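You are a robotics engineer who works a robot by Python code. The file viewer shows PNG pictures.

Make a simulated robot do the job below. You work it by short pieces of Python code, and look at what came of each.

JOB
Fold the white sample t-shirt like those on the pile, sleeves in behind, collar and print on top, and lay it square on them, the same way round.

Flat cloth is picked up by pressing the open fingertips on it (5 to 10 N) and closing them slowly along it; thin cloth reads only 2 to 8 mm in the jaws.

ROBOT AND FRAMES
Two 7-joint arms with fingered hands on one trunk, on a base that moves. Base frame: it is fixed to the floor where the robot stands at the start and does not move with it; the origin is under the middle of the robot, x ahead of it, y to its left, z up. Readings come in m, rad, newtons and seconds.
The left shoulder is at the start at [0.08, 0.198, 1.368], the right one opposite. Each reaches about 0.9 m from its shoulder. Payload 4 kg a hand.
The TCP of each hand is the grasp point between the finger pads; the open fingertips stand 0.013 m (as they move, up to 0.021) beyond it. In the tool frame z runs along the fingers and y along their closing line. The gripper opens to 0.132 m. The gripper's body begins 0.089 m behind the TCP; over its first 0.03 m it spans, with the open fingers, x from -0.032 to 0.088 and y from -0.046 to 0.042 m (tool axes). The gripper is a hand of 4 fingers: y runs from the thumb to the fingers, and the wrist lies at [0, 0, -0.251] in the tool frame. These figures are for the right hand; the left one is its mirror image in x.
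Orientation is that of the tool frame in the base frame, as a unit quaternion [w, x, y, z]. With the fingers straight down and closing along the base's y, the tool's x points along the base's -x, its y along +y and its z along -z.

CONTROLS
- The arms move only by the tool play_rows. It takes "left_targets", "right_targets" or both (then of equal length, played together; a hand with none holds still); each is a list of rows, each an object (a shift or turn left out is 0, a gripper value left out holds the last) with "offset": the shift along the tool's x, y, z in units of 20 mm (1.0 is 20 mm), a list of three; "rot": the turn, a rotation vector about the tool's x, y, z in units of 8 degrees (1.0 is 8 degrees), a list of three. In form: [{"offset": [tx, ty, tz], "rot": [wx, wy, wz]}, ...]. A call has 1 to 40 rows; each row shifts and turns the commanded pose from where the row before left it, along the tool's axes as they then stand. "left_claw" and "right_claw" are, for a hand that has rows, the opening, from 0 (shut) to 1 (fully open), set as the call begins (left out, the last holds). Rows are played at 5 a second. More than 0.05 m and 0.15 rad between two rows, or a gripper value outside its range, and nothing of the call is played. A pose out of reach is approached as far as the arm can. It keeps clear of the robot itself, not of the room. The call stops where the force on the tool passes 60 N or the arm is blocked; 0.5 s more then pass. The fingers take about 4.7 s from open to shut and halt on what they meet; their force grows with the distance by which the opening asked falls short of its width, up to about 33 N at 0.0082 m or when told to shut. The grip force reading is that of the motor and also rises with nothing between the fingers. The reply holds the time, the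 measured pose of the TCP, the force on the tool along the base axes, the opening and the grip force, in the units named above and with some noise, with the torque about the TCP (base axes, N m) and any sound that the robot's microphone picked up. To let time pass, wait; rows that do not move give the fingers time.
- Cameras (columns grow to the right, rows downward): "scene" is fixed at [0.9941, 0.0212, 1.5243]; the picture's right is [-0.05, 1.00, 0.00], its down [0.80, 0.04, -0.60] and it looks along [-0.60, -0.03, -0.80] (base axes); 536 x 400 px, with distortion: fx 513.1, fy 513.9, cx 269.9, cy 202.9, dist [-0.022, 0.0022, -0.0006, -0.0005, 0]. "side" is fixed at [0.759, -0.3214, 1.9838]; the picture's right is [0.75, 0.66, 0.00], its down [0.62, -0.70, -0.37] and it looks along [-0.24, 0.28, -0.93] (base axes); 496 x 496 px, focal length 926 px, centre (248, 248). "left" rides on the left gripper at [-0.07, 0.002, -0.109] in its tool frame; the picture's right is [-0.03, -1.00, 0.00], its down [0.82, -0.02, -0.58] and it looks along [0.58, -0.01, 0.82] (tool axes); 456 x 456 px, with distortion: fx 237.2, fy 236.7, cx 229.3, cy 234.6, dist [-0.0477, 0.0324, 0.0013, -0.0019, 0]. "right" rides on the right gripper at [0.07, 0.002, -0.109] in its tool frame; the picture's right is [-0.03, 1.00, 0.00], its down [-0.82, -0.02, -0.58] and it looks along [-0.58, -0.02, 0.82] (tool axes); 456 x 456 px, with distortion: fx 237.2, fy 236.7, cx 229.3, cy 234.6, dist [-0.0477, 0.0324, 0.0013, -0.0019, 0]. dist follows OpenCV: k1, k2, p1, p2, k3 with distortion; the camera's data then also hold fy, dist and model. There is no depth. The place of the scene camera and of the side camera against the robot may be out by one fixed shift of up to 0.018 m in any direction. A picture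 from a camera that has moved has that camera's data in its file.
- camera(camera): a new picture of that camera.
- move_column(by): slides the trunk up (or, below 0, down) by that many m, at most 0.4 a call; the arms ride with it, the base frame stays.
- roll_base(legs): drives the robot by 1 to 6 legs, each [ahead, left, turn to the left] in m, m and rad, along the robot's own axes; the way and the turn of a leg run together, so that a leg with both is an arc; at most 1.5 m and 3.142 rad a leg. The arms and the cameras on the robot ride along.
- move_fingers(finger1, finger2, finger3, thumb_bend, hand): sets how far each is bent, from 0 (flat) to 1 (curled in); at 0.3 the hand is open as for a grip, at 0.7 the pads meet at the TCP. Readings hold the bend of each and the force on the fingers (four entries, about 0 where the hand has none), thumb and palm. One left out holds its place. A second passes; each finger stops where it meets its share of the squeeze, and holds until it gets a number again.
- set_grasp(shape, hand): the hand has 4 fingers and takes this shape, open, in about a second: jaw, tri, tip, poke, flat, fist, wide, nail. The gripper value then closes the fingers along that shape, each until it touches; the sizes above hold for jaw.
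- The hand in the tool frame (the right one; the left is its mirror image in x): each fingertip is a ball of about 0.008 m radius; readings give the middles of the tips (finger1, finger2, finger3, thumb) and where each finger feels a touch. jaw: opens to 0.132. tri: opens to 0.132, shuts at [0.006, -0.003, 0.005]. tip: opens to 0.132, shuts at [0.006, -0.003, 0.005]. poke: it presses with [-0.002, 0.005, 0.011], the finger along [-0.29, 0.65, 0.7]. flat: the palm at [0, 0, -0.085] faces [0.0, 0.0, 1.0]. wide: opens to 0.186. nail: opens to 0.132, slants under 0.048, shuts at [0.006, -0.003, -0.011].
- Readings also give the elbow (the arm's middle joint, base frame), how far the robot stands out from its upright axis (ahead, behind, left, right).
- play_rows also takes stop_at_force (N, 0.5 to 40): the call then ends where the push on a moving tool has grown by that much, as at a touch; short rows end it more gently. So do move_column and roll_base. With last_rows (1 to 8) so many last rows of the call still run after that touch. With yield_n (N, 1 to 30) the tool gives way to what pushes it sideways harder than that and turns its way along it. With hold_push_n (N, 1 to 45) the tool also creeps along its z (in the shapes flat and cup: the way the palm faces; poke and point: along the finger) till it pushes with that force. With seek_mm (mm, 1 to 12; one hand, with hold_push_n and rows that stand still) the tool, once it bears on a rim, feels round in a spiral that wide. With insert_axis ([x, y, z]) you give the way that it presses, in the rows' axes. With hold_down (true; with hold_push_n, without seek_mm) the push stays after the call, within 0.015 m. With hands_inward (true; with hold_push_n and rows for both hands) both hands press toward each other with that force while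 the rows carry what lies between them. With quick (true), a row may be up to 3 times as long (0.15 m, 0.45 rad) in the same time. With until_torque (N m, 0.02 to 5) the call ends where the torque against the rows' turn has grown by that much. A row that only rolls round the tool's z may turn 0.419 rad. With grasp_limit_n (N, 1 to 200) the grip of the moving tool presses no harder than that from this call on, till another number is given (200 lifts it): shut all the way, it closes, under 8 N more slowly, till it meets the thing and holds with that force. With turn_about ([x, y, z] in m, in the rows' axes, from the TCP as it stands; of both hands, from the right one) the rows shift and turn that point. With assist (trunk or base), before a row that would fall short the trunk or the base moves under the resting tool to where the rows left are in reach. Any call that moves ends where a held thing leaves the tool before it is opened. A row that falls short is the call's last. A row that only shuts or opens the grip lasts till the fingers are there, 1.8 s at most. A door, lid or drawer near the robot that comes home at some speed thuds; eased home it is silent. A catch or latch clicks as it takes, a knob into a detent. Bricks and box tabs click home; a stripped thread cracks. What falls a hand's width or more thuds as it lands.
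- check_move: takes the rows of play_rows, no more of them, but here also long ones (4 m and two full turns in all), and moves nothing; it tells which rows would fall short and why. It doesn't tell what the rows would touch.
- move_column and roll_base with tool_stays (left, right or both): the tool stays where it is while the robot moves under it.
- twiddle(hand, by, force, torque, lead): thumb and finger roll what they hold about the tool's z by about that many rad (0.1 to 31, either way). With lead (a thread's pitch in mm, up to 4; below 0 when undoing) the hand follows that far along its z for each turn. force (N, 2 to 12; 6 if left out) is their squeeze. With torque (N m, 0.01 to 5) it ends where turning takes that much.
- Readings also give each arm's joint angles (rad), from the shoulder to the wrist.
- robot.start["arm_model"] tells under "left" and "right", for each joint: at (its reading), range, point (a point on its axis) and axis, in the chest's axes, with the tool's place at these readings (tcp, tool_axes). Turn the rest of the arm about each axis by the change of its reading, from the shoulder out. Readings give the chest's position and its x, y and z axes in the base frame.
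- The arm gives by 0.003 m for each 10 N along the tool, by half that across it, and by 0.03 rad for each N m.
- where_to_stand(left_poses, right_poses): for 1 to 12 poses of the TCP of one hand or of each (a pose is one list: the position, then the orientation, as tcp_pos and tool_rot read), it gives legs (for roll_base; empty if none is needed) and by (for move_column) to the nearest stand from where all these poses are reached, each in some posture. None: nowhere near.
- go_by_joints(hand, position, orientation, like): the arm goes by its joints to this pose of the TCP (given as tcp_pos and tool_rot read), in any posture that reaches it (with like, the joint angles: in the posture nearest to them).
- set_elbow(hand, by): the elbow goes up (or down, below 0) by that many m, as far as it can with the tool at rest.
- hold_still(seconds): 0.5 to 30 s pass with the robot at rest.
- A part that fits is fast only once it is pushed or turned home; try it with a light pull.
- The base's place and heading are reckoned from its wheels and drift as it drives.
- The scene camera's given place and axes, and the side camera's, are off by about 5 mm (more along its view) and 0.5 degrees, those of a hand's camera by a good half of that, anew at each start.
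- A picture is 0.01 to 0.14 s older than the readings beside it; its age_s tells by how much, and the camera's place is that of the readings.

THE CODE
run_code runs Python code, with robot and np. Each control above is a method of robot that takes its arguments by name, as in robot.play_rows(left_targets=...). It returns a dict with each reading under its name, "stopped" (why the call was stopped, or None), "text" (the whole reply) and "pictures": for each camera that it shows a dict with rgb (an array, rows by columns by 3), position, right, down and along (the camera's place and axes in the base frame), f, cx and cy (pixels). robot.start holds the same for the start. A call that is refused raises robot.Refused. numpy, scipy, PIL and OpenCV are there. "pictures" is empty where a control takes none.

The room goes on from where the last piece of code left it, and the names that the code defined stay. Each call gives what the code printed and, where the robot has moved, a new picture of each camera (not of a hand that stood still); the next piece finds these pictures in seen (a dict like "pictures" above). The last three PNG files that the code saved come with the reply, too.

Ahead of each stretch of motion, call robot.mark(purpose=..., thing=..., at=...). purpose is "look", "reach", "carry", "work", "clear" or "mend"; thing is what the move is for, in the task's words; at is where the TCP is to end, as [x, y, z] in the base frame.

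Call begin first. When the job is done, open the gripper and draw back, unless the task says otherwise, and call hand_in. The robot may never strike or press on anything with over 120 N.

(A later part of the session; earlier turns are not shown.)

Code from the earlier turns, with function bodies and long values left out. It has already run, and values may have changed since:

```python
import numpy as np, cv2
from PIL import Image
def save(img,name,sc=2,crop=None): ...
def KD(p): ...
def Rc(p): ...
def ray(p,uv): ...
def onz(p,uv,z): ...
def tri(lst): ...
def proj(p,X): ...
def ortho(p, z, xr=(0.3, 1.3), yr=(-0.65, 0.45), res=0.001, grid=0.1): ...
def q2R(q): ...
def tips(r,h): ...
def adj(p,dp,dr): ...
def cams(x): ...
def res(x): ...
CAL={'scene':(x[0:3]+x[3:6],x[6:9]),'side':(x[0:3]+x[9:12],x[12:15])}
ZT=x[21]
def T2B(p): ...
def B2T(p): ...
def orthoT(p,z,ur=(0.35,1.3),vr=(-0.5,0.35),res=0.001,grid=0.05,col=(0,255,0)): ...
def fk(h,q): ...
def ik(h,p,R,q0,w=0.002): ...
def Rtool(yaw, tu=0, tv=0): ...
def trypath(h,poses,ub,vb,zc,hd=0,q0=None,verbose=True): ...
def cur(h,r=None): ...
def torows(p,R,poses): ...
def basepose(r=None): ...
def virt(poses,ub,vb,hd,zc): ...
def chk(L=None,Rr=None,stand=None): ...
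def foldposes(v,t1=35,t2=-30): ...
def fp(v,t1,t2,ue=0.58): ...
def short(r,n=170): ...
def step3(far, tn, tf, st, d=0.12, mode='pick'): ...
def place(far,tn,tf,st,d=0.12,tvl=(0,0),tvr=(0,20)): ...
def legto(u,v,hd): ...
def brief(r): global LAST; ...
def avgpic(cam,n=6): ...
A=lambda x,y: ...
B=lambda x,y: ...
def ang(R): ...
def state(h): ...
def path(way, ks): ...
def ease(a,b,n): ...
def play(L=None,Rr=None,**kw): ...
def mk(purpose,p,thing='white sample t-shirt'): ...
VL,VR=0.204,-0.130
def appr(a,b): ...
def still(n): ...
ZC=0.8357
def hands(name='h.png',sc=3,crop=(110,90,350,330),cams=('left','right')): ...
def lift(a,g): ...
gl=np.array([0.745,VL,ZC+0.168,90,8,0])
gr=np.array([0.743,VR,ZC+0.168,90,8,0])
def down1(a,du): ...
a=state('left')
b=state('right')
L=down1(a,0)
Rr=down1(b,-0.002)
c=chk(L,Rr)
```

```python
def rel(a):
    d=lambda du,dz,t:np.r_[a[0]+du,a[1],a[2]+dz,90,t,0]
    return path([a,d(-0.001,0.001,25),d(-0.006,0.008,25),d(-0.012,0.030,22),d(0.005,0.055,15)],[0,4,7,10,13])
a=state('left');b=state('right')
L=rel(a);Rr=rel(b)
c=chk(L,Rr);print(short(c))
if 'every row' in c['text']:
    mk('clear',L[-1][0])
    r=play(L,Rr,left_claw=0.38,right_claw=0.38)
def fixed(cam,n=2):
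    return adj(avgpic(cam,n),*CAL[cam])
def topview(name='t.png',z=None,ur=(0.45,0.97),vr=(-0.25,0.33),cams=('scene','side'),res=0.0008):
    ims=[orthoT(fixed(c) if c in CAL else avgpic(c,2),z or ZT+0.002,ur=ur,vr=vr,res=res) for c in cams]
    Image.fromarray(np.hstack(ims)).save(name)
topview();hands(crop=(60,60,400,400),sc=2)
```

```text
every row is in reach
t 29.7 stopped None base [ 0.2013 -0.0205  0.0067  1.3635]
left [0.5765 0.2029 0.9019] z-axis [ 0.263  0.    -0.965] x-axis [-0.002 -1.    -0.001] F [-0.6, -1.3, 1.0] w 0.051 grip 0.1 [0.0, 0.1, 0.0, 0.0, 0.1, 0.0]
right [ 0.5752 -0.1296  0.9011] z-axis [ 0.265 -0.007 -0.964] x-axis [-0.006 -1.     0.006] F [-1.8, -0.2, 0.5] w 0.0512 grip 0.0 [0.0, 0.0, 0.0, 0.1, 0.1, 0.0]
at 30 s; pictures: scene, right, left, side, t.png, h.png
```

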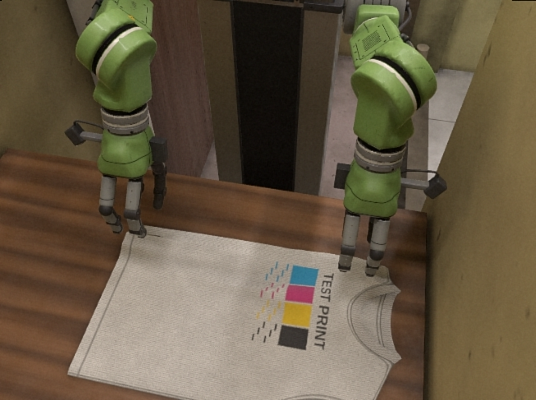

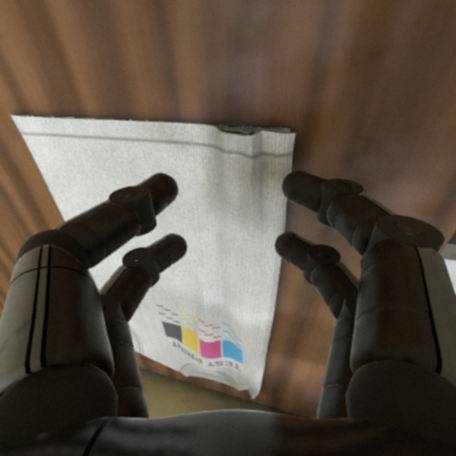

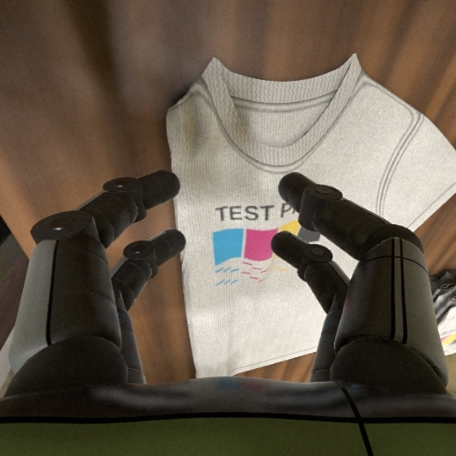

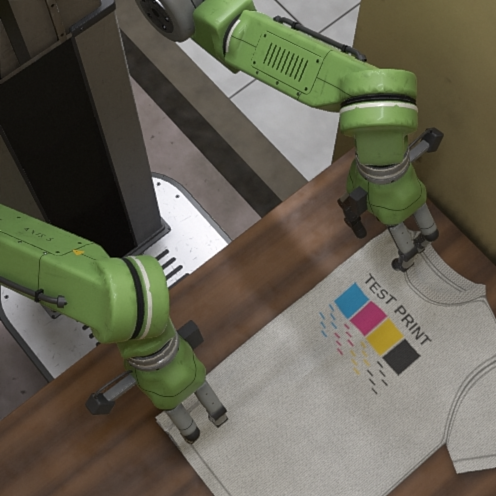

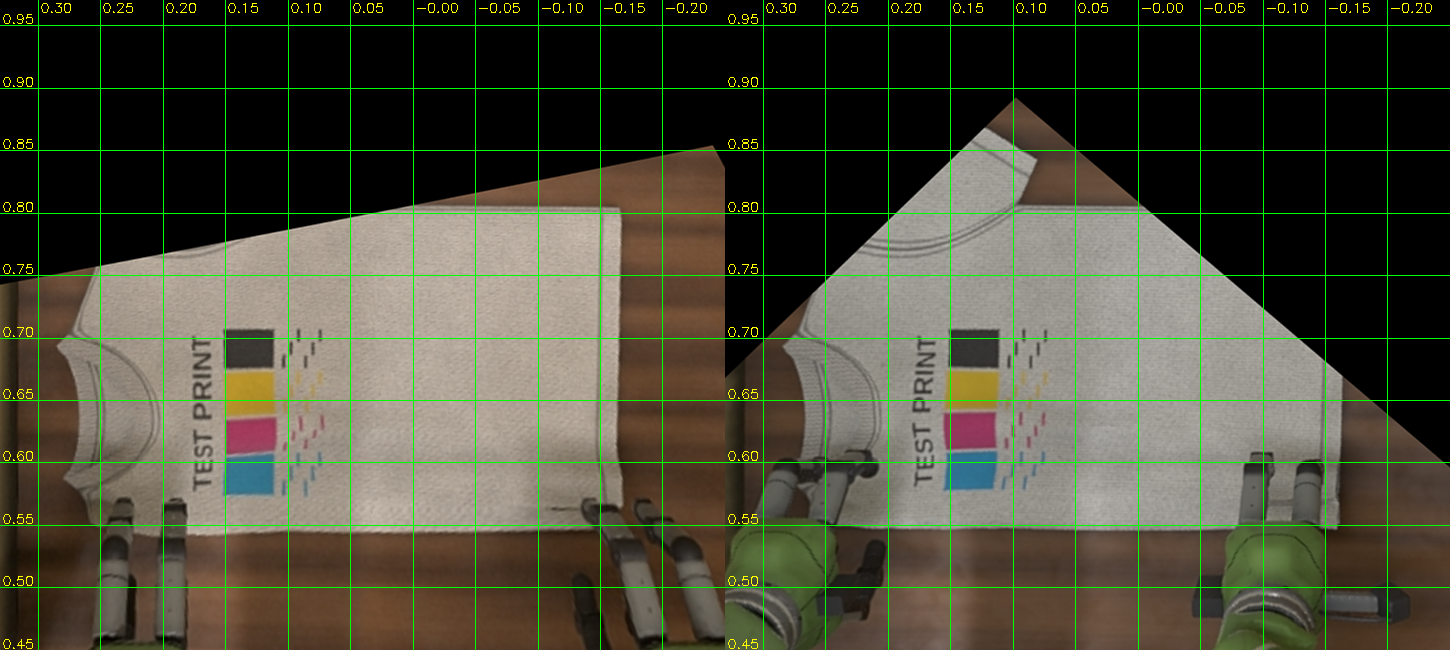

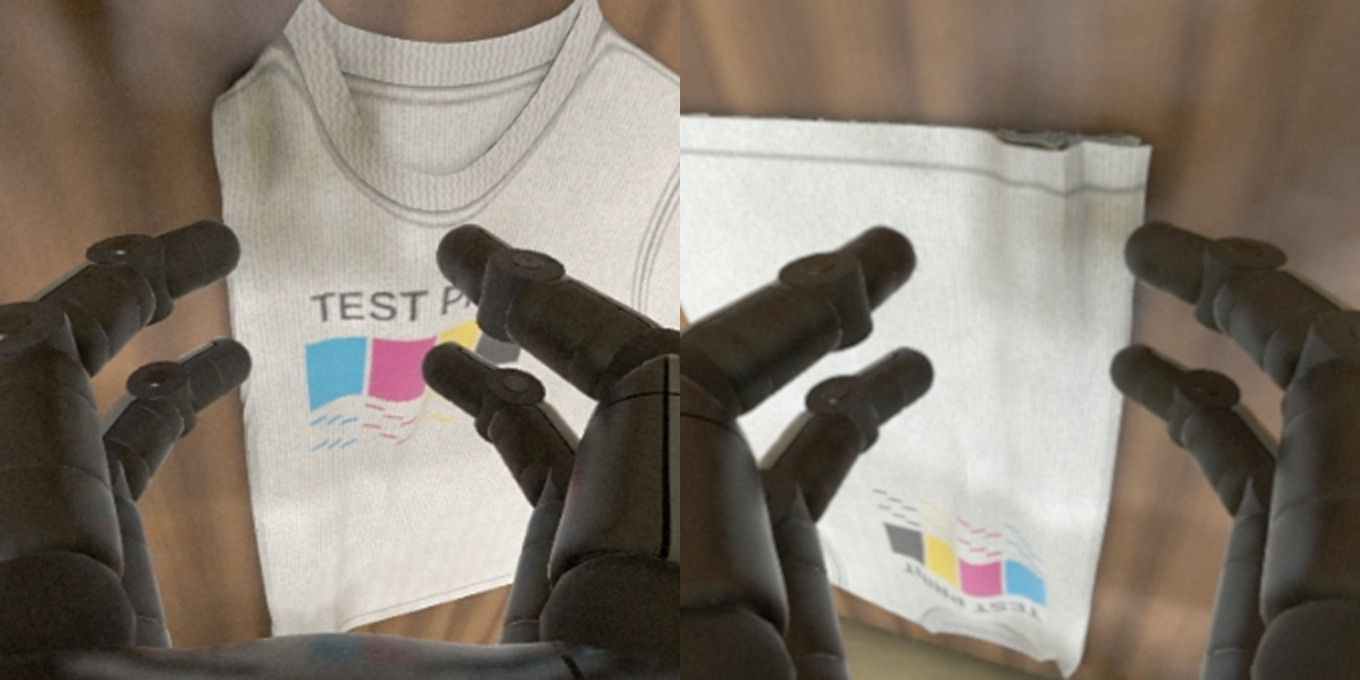

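```python
VL2=0.208;VR2=-0.130
def over(a,u,v):
    return path([a,[a[0]+0.3*(u-a[0]),v,a[2]+0.002,90,10,0],[u-0.012,v,ZC+0.04,90,1,0],[u,v,ZC+0.011,90,0,0]],[0,3,8,12])
L=over(state('left'),0.726,VL2);Rr=over(state('right'),0.725,VR2)
c=chk(L,Rr);print(short(c))
if 'every row' in c['text']:
    mk('reach',[0.726,VL2,ZC])
    r=play(L,Rr)
    r=robot.play_rows(left_targets=still(9),right_targets=still(9),hold_push_n=8);brief(r);print(r['stands out'])
```

```text
every row is in reach
t 33.1 stopped None base [ 0.2013 -0.0205  0.0067  1.3701]
left [0.7258 0.2068 0.8466] z-axis [-0.002  0.004 -1.   ] x-axis [-0.004 -1.    -0.004] F [0.0, -0.5, 1.6] w 0.051 grip 0.1 [0.1, 0.0, 0.0, 0.0, 0.1, 0.0]
right [ 0.724  -0.1298  0.8463] z-axis [ 0.002 -0.001 -1.   ] x-axis [ 0.003 -1.     0.001] F [1.2, -0.4, 0.9] w 0.0512 grip 0.1 [0.1, 0.0, 0.0, 0.0, 0.0, 0.0]
t 35.1 stopped None base [ 0.2013 -0.0205  0.0067  1.3704]
left [0.7257 0.2074 0.8359] z-axis [-0.     0.003 -1.   ] x-axis [-0.004 -1.    -0.003] F [-0.2, 0.0, 6.6] w 0.0509 grip 0.0 [0.0, 0.0, 0.0, 0.0, 0.0, 0.0]
right [ 0.7243 -0.13    0.8353] z-axis [ 0.003  0.    -1.   ] x-axis [ 0.003 -1.    -0.   ] F [-1.3, -0.9, 8.4] w 0.0513 grip 0.1 [0.0, 0.0, 0.0, 0.0, 0.0, 0.1]
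[0.59, 0.28, 0.32, 0.28]
at 35 s; pictures: scene, right, left, side
```

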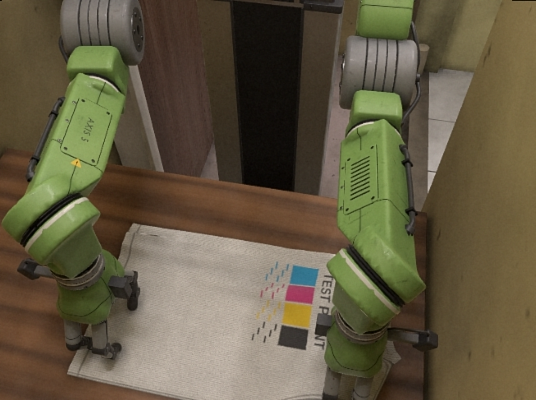

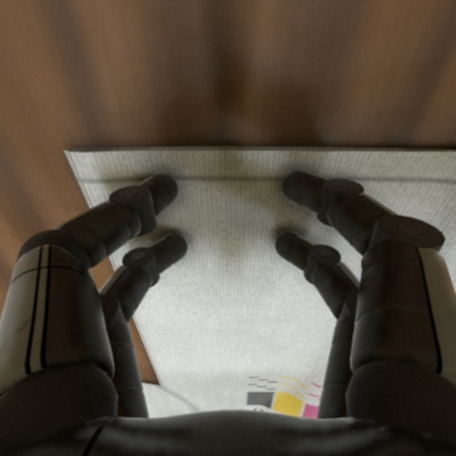

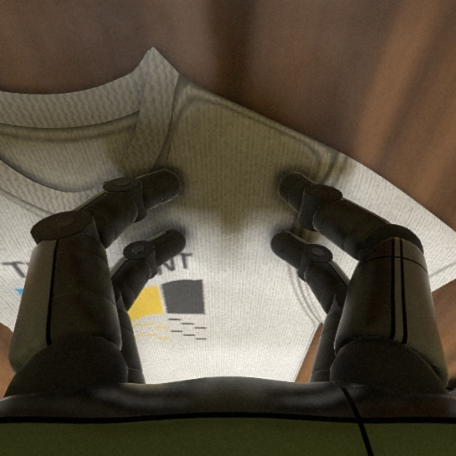

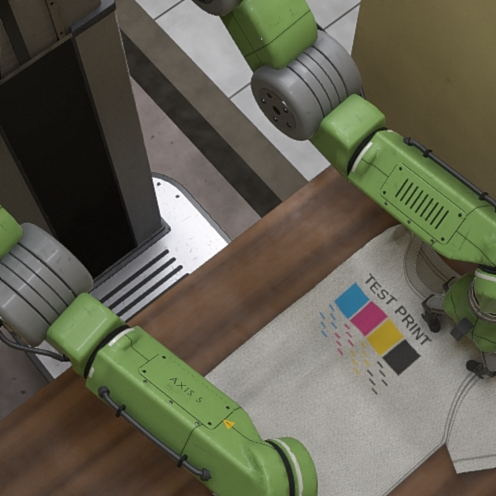

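```python
mk('reach',[0.726,VL2,ZC])
r=robot.play_rows(left_targets=still(12),right_targets=still(12),left_claw=0.0,right_claw=0.0,hold_push_n=8);brief(r)
hands();topview()
```

```text
t 40.5 stopped None base [ 0.2013 -0.0205  0.0067  1.3702]
left [0.7261 0.207  0.8359] z-axis [-0.     0.003 -1.   ] x-axis [-0.004 -1.    -0.003] F [-0.9, -0.1, 7.9] w 0.0 grip 33.3 [0.0, 0.0, 0.1, 0.0, 0.0, 0.0]
right [ 0.7249 -0.1292  0.8356] z-axis [ 0.003 -0.003 -1.   ] x-axis [ 0.003 -1.     0.003] F [-1.9, -0.1, 7.0] w 0.0 grip 32.8 [0.0, 0.0, 0.0, 0.0, 0.0, 0.0]
at 41 s; pictures: scene, right, left, side, h.png, t.png
```

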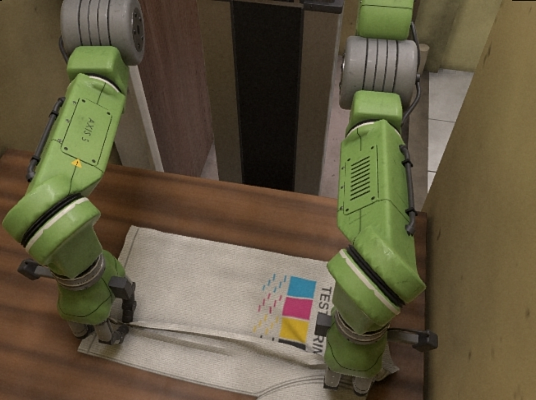

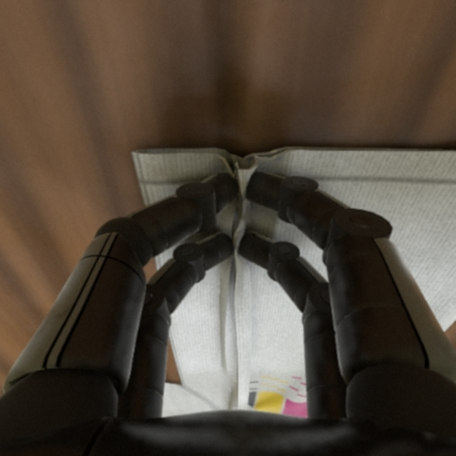

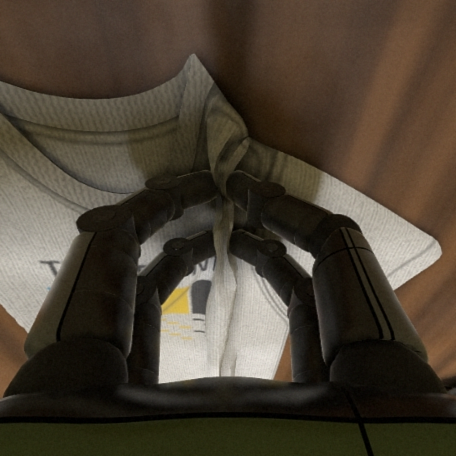

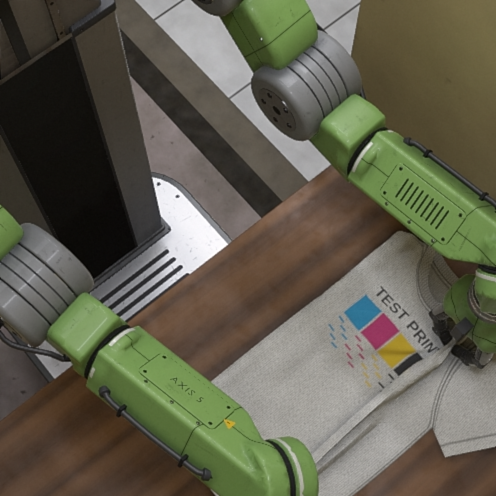

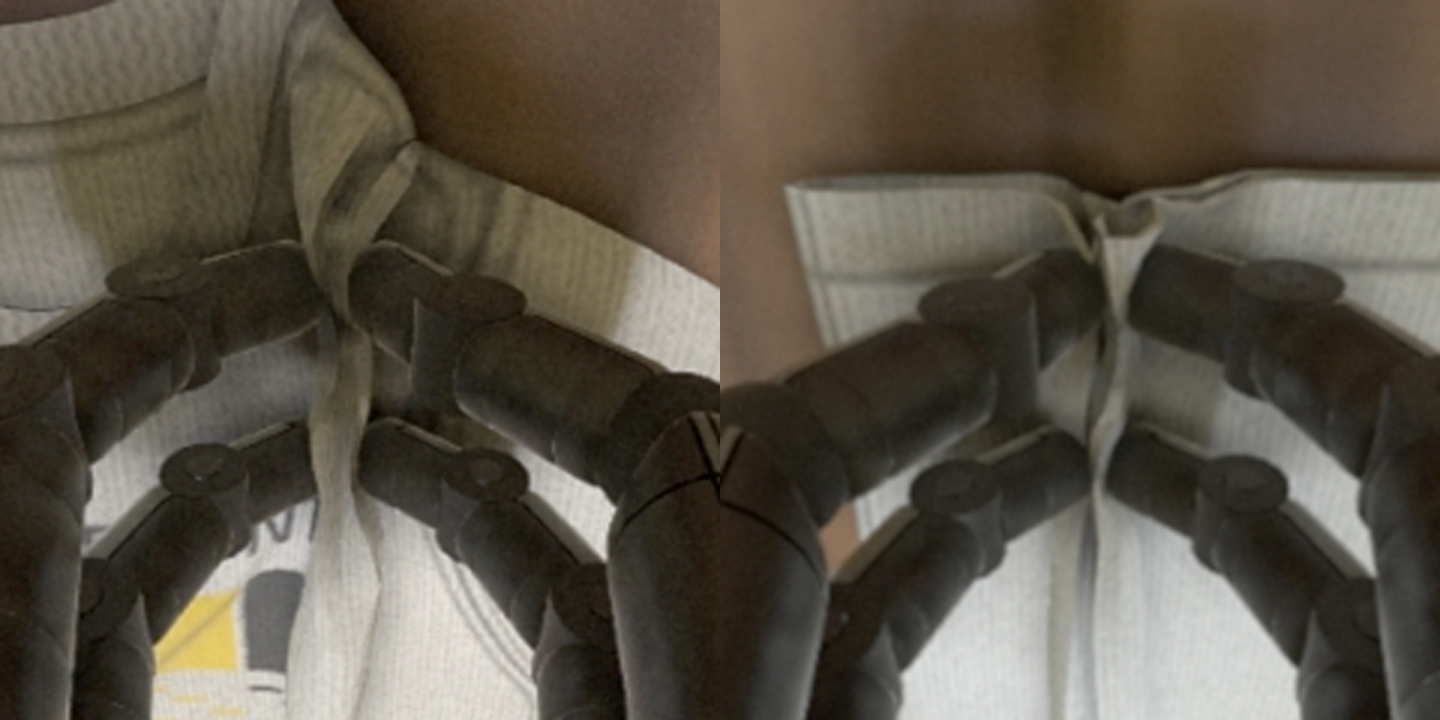

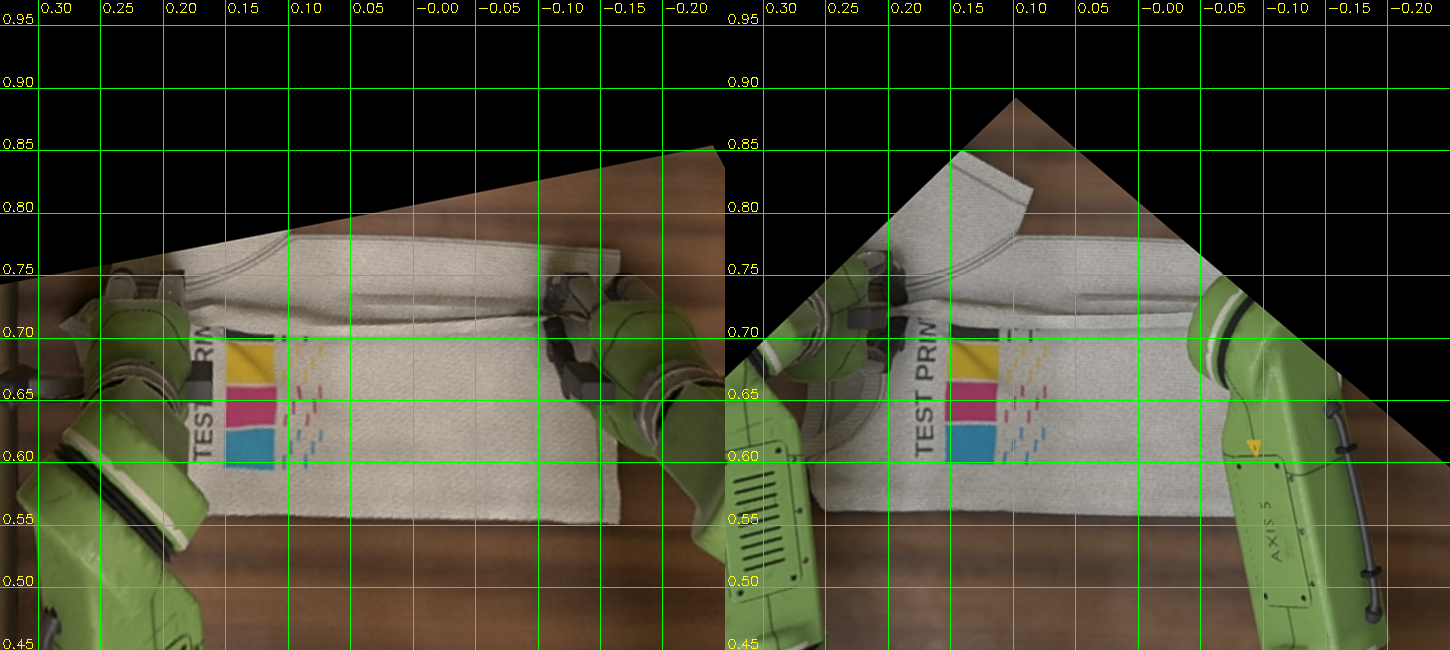

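```python
def up2(a,ut):
    v=a[1];z=ZC+0.0045
    return path([a,[a[0]-0.004,v,z+0.012,90,0,0],[a[0]-0.035,v,z+0.045,90,1,0],[ut+0.04,v,z+0.125,90,4,0],[ut+0.008,v,z+0.150,90,5,0],[ut,v,z+0.155,90,5,0]],[0,3,6,14,18,20])
L=up2(state('left'),0.553);Rr=up2(state('right'),0.552)
c=chk(L,Rr);print(short(c))
if 'every row' in c['text']:
    mk('work',L[-1][0])
    r=play(L,Rr);hands(crop=(60,60,400,400),sc=2);print(r['stands out'])
    save(avgpic('scene',3)['rgb'],'a.png',3,(60,130,460,380))
```

```text
every row is in reach
t 45.9 stopped None base [ 0.2013 -0.0205  0.0067  1.3664]
left [0.5534 0.2068 0.9917] z-axis [ 0.079  0.    -0.997] x-axis [ 0.004 -1.     0.   ] F [0.8, 0.5, 0.7] w 0.0 grip 32.7 [0.0, 0.1, 0.1, 0.0, 0.0, 0.0]
right [ 0.5518 -0.1297  0.9919] z-axis [ 0.079 -0.    -0.997] x-axis [-0.003 -1.    -0.   ] F [-0.3, 0.3, -0.8] w 0.0 grip 33.3 [0.1, 0.1, 0.0, 0.1, 0.1, 0.0]
[0.4, 0.28, 0.32, 0.31]
at 46 s; pictures: scene, right, left, side, h.png, a.png
```

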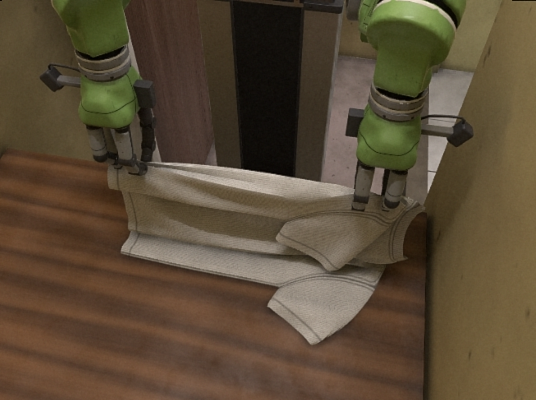

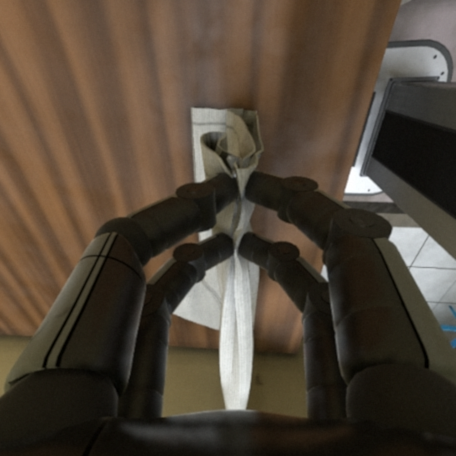

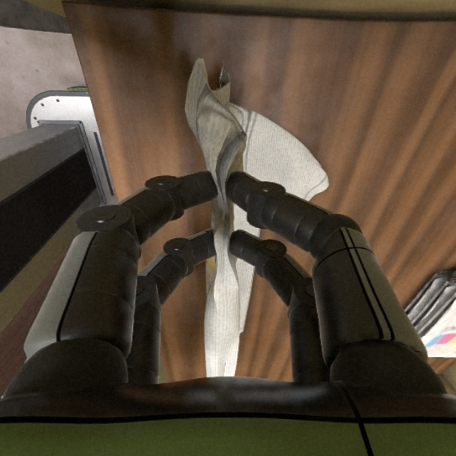

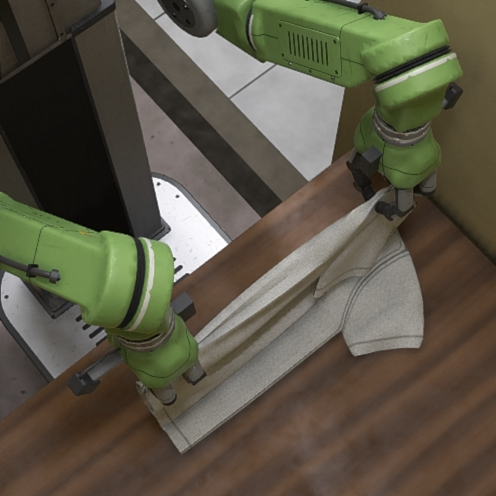

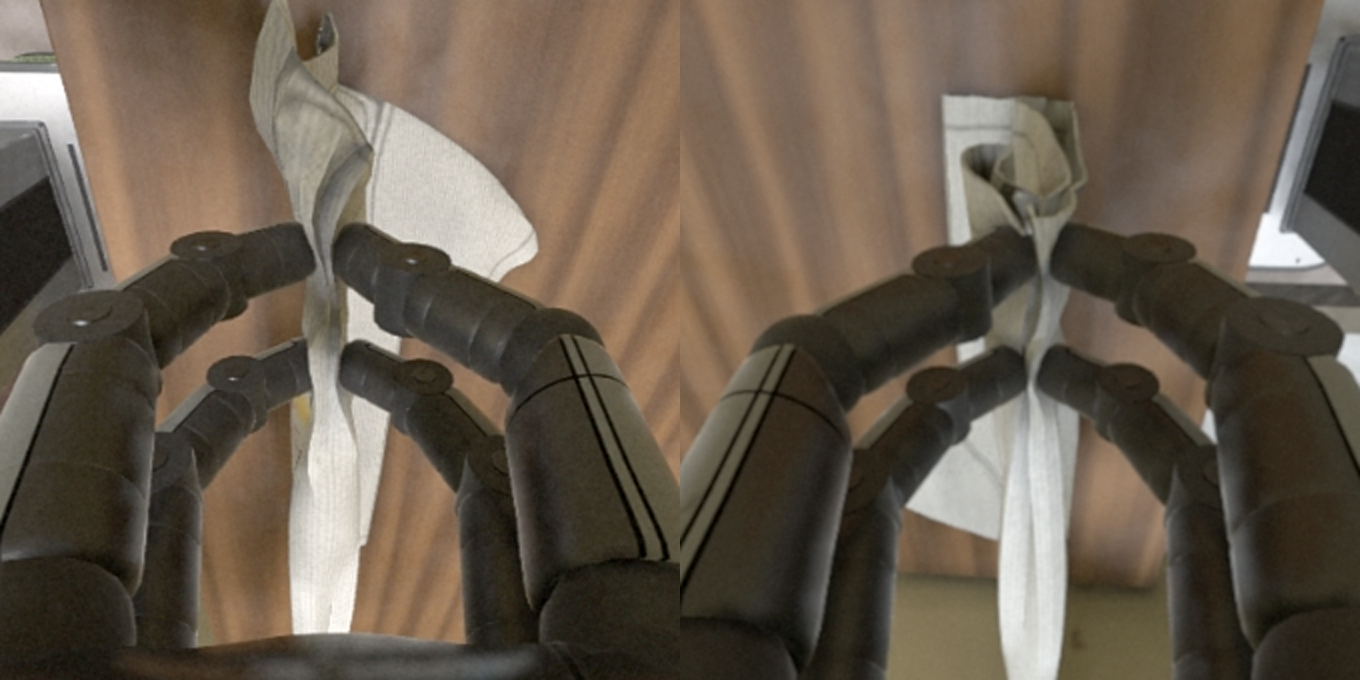

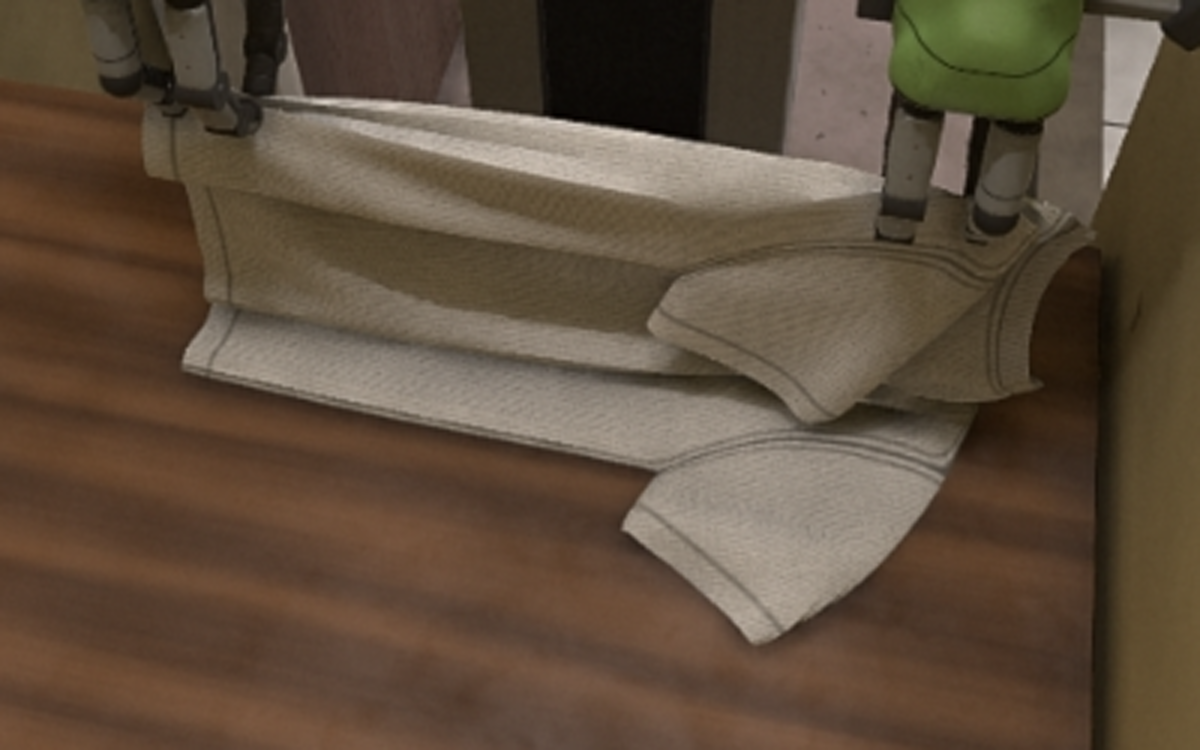

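```python
fs,fd=fixed('scene',2),fixed('side',3)
save(fd['rgb'],'a.png',4,(120,170,450,470))
topview(z=ZT)
for n,uv in[('flap hem',(120,252.3)),('pit',(278,286.3)),('tip',(312,344.7))]:print(n,B2T(onz(fs,uv,ZT)))
print(B2T(tri([(fs,(275.7,238)),(fd,(314,296))])[0]))
for zz in(0.83,0.84,0.85,0.86):print(zz,B2T(onz(fs,(332.3,270.3),zz)),proj(fd,onz(fs,(332.3,270.3),zz)))
```

```text
flap hem [ 0.6039 -0.1644  0.8237]
pit [0.6151 0.0954 0.8237]
tip [0.697  0.1598 0.8237]
[0.5709 0.0831 0.889 ]
0.83 [0.5752 0.1735 0.83  ] [[363.7401 270.8175]]
0.84 [0.581  0.1732 0.84  ] [[367.4548 271.463 ]]
0.85 [0.5868 0.173  0.85  ] [[371.2369 272.1201]]
0.86 [0.5925 0.1727 0.86  ] [[375.0881 272.7893]]
at 46 s; pictures: a.png, t.png
```

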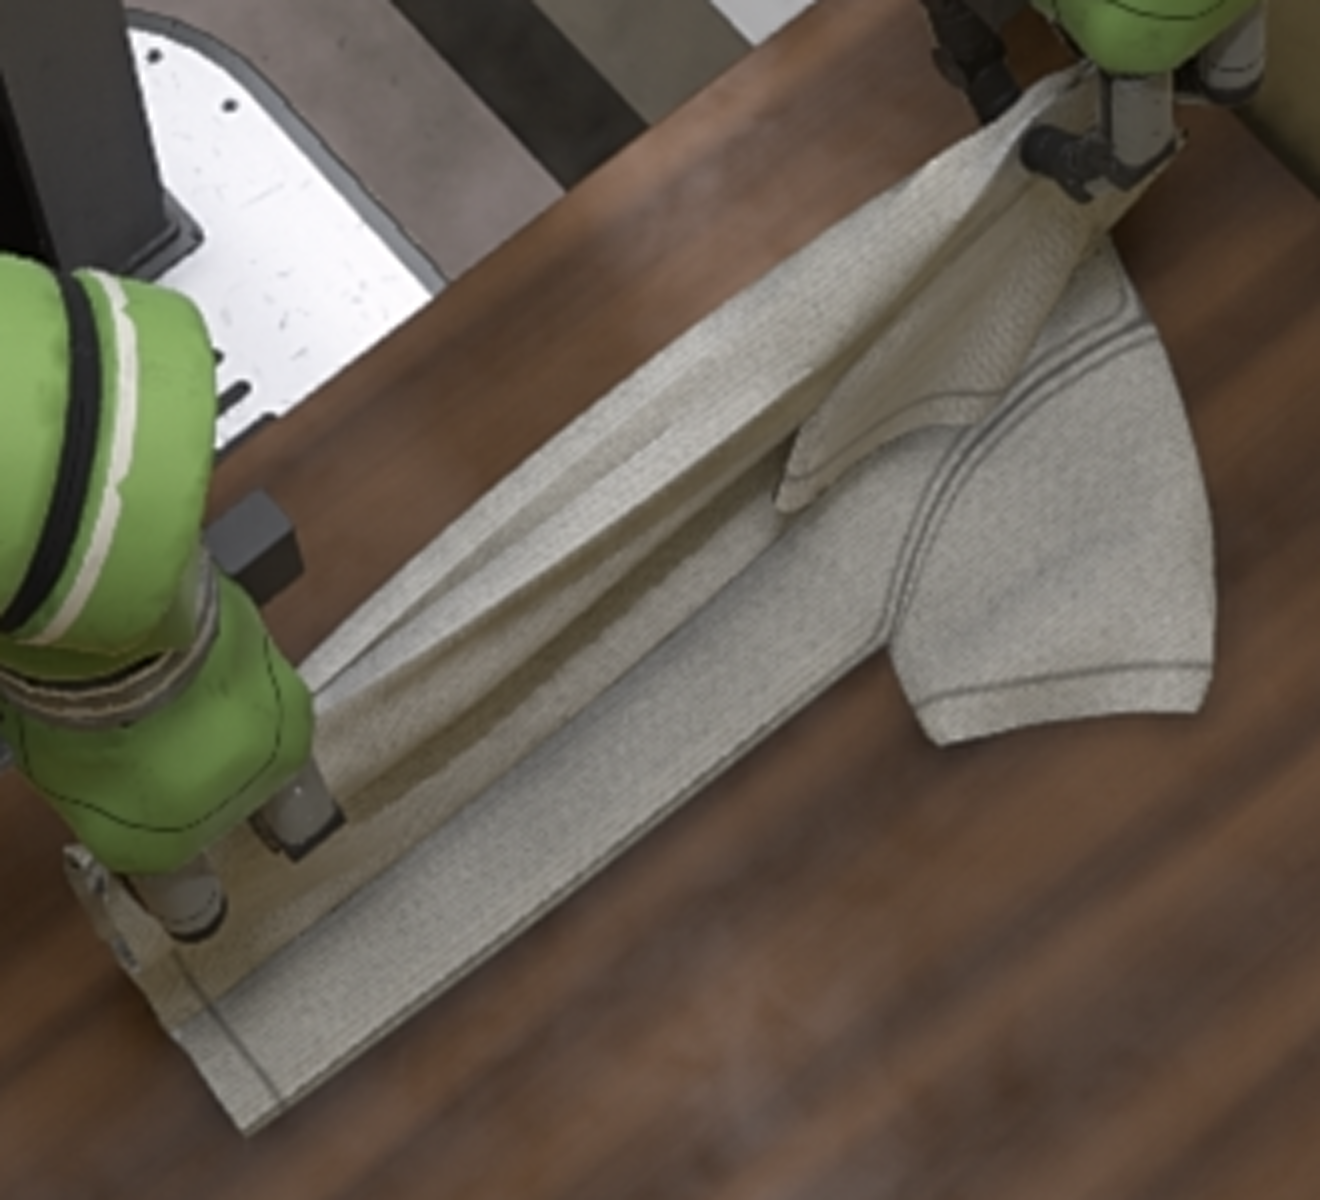

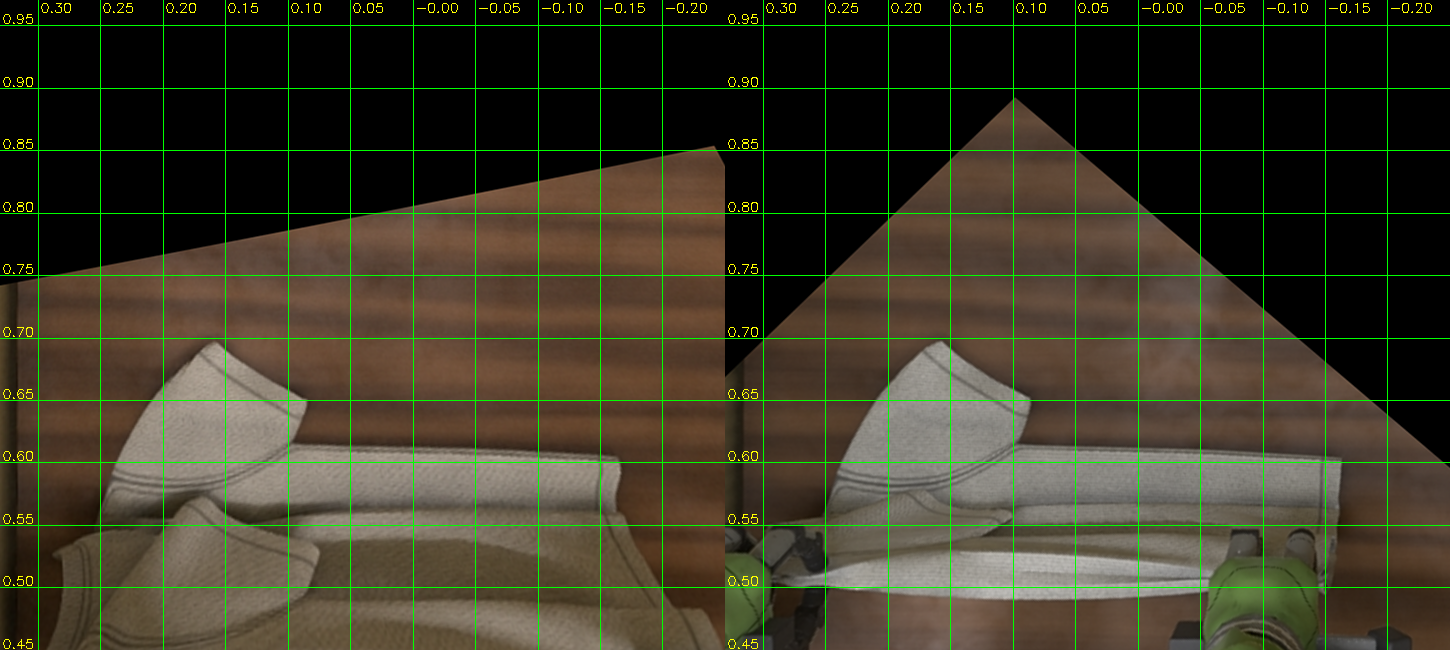

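```python
a=state('left');b=state('right')
def W(a,du,h,t): return [a[0]+du,a[1],ZC+h,90,t,0]
L=path([a,W(a,0.012,0.149,3),W(a,0.036,0.139,0),W(a,0.068,0.108,-6)],[0,2,4,8])
Rr=path([b,W(b,0.009,0.149,3),W(b,0.027,0.137,0),W(b,0.057,0.108,-6)],[0,2,4,8])
c=chk(L,Rr);print(short(c))
if 'every row' in c['text']:
    mk('work',L[-1][0])
    r=play(L,Rr);hands(crop=(60,60,400,400),sc=2)
    save(avgpic('scene',3)['rgb'],'a.png',3,(60,130,460,380));save(avgpic('side',3)['rgb'],'b.png',3,(120,170,480,490))
```

```text
every row is in reach
t 48.3 stopped None base [ 0.2013 -0.0205  0.0067  1.3726]
left [0.6222 0.2066 0.9444] z-axis [-0.098  0.003 -0.995] x-axis [-0.006 -1.    -0.003] F [0.1, 0.4, 0.2] w 0.0 grip 33.0 [0.0, 0.0, 0.0, 0.0, 0.1, 0.1]
right [ 0.6097 -0.1299  0.9436] z-axis [-0.099 -0.001 -0.995] x-axis [-0.003 -1.     0.002] F [-0.3, -0.6, 0.1] w 0.0 grip 32.6 [0.0, 0.0, 0.1, 0.0, 0.1, 0.0]
at 48 s; pictures: scene, right, left, side, h.png, a.png, b.png
```

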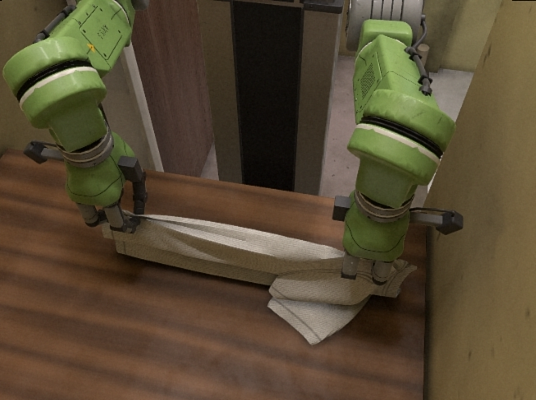

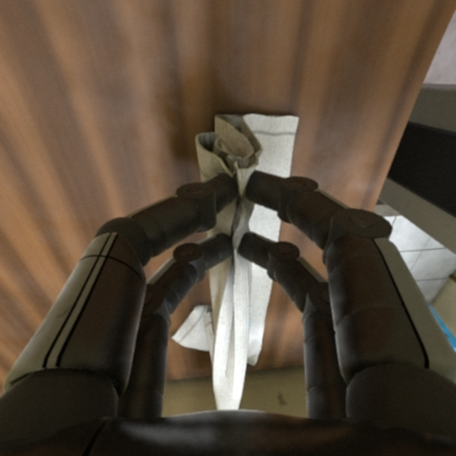

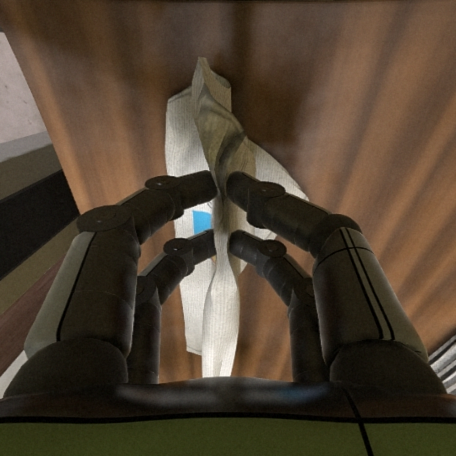

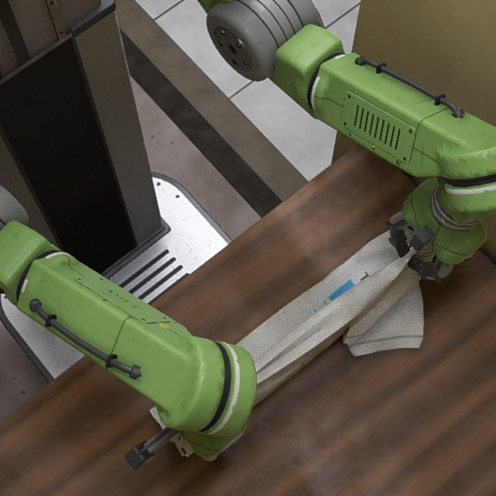

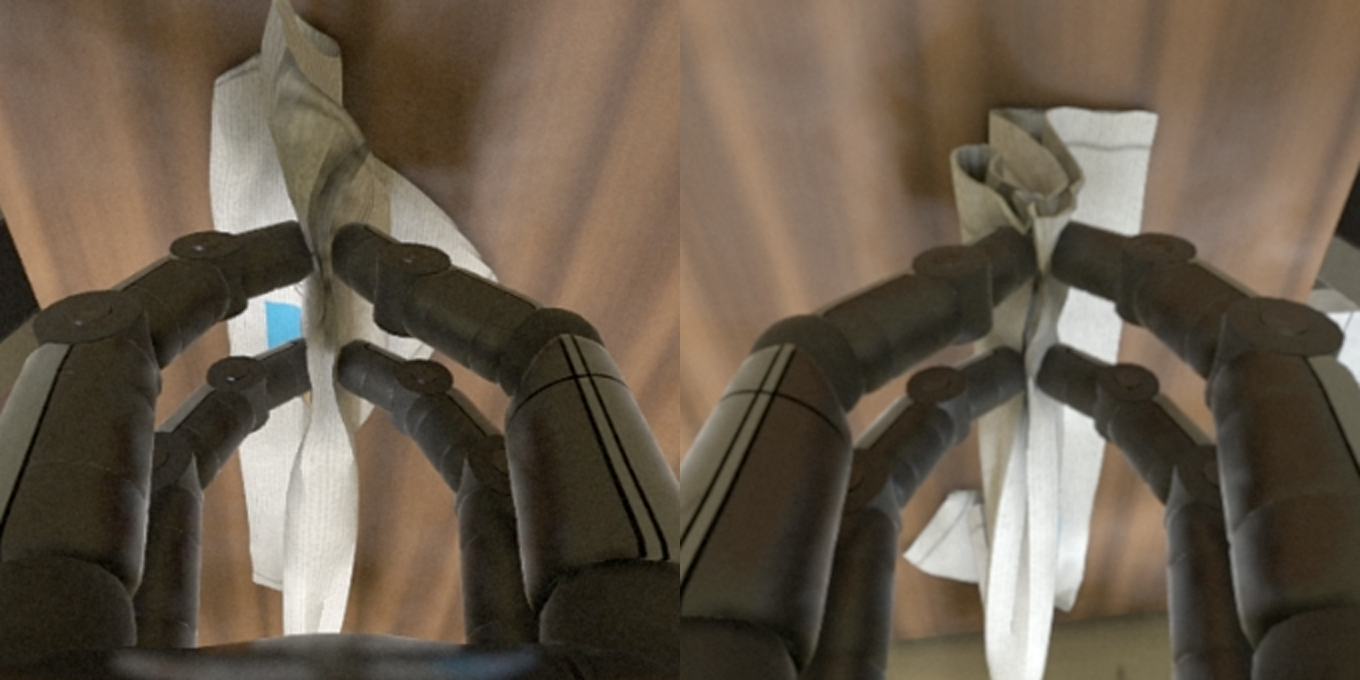

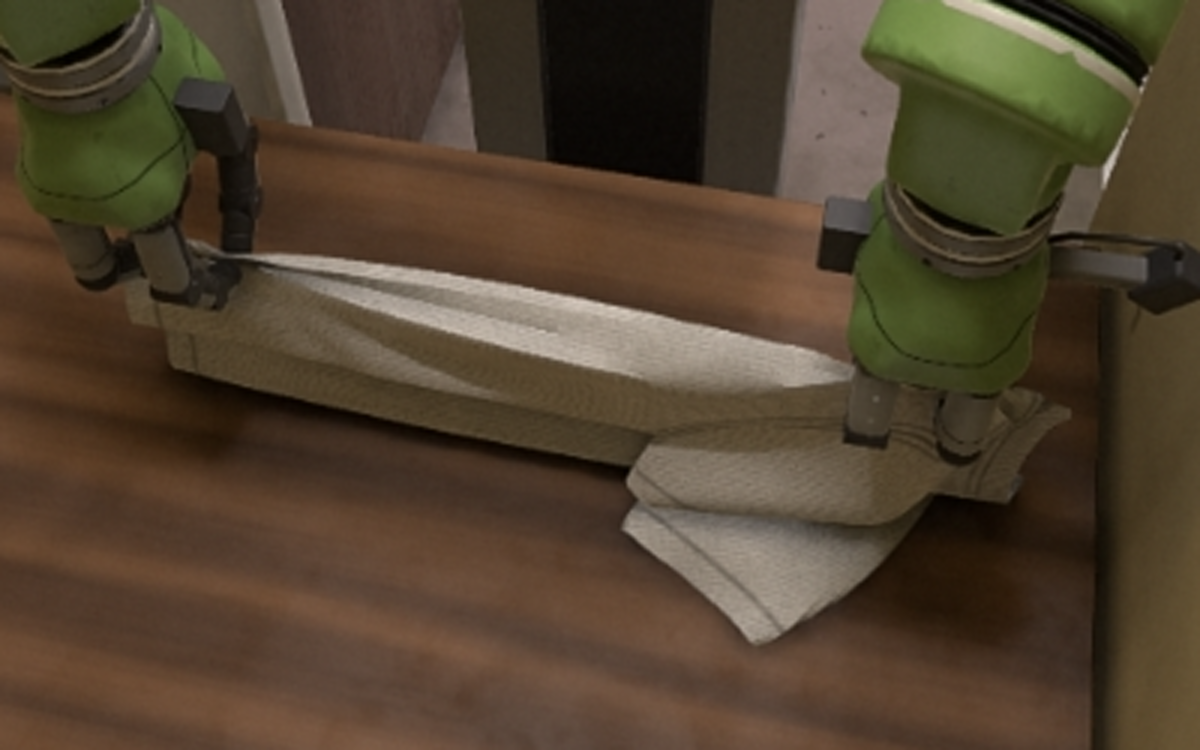

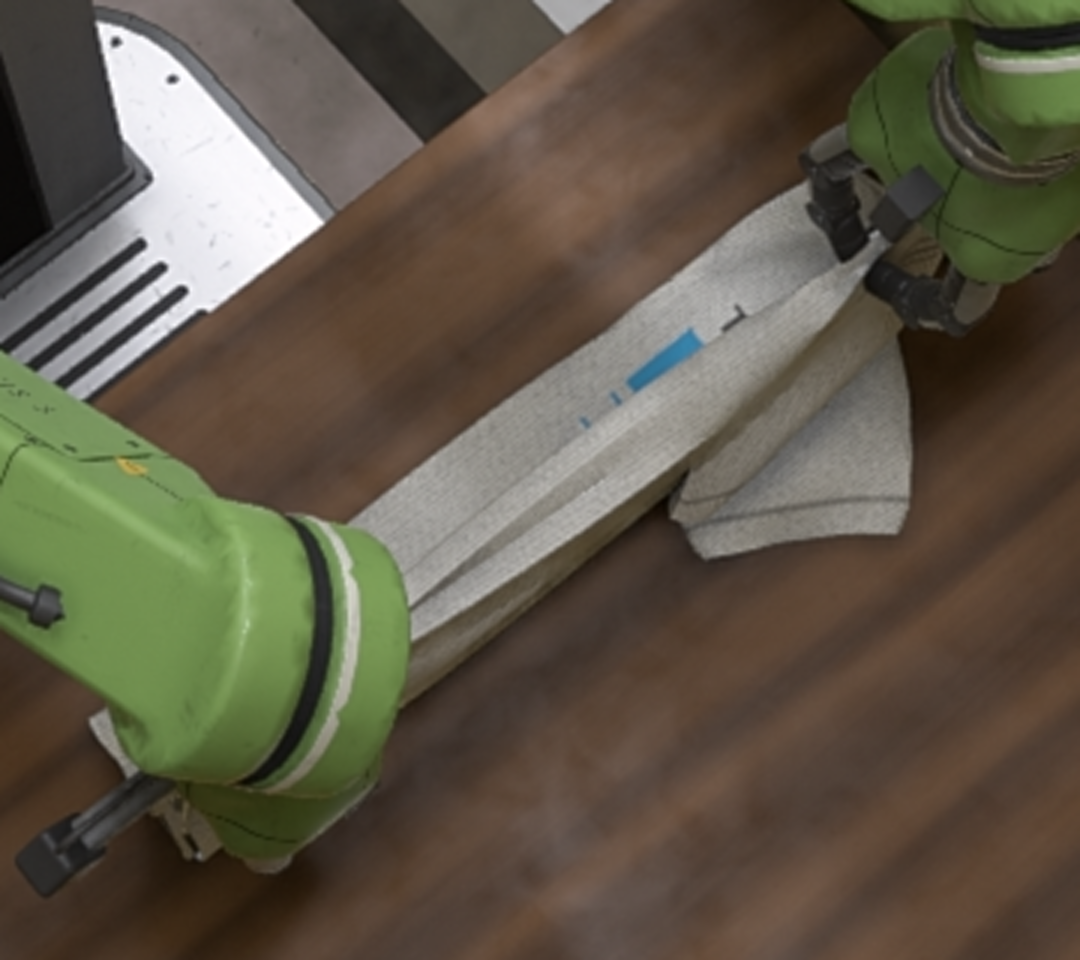

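```python
topview(z=ZT+0.008,ur=(0.47,0.75),vr=(-0.22,0.32),cams=('side',),res=0.0005)
topview('a.png',z=ZT+0.008,ur=(0.47,0.75),vr=(-0.22,0.32),cams=('left',),res=0.0005)
topview('b.png',z=ZT+0.008,ur=(0.47,0.75),vr=(-0.22,0.32),cams=('right',),res=0.0005)
```

```text
at 48 s; pictures: t.png, a.png, b.png
```

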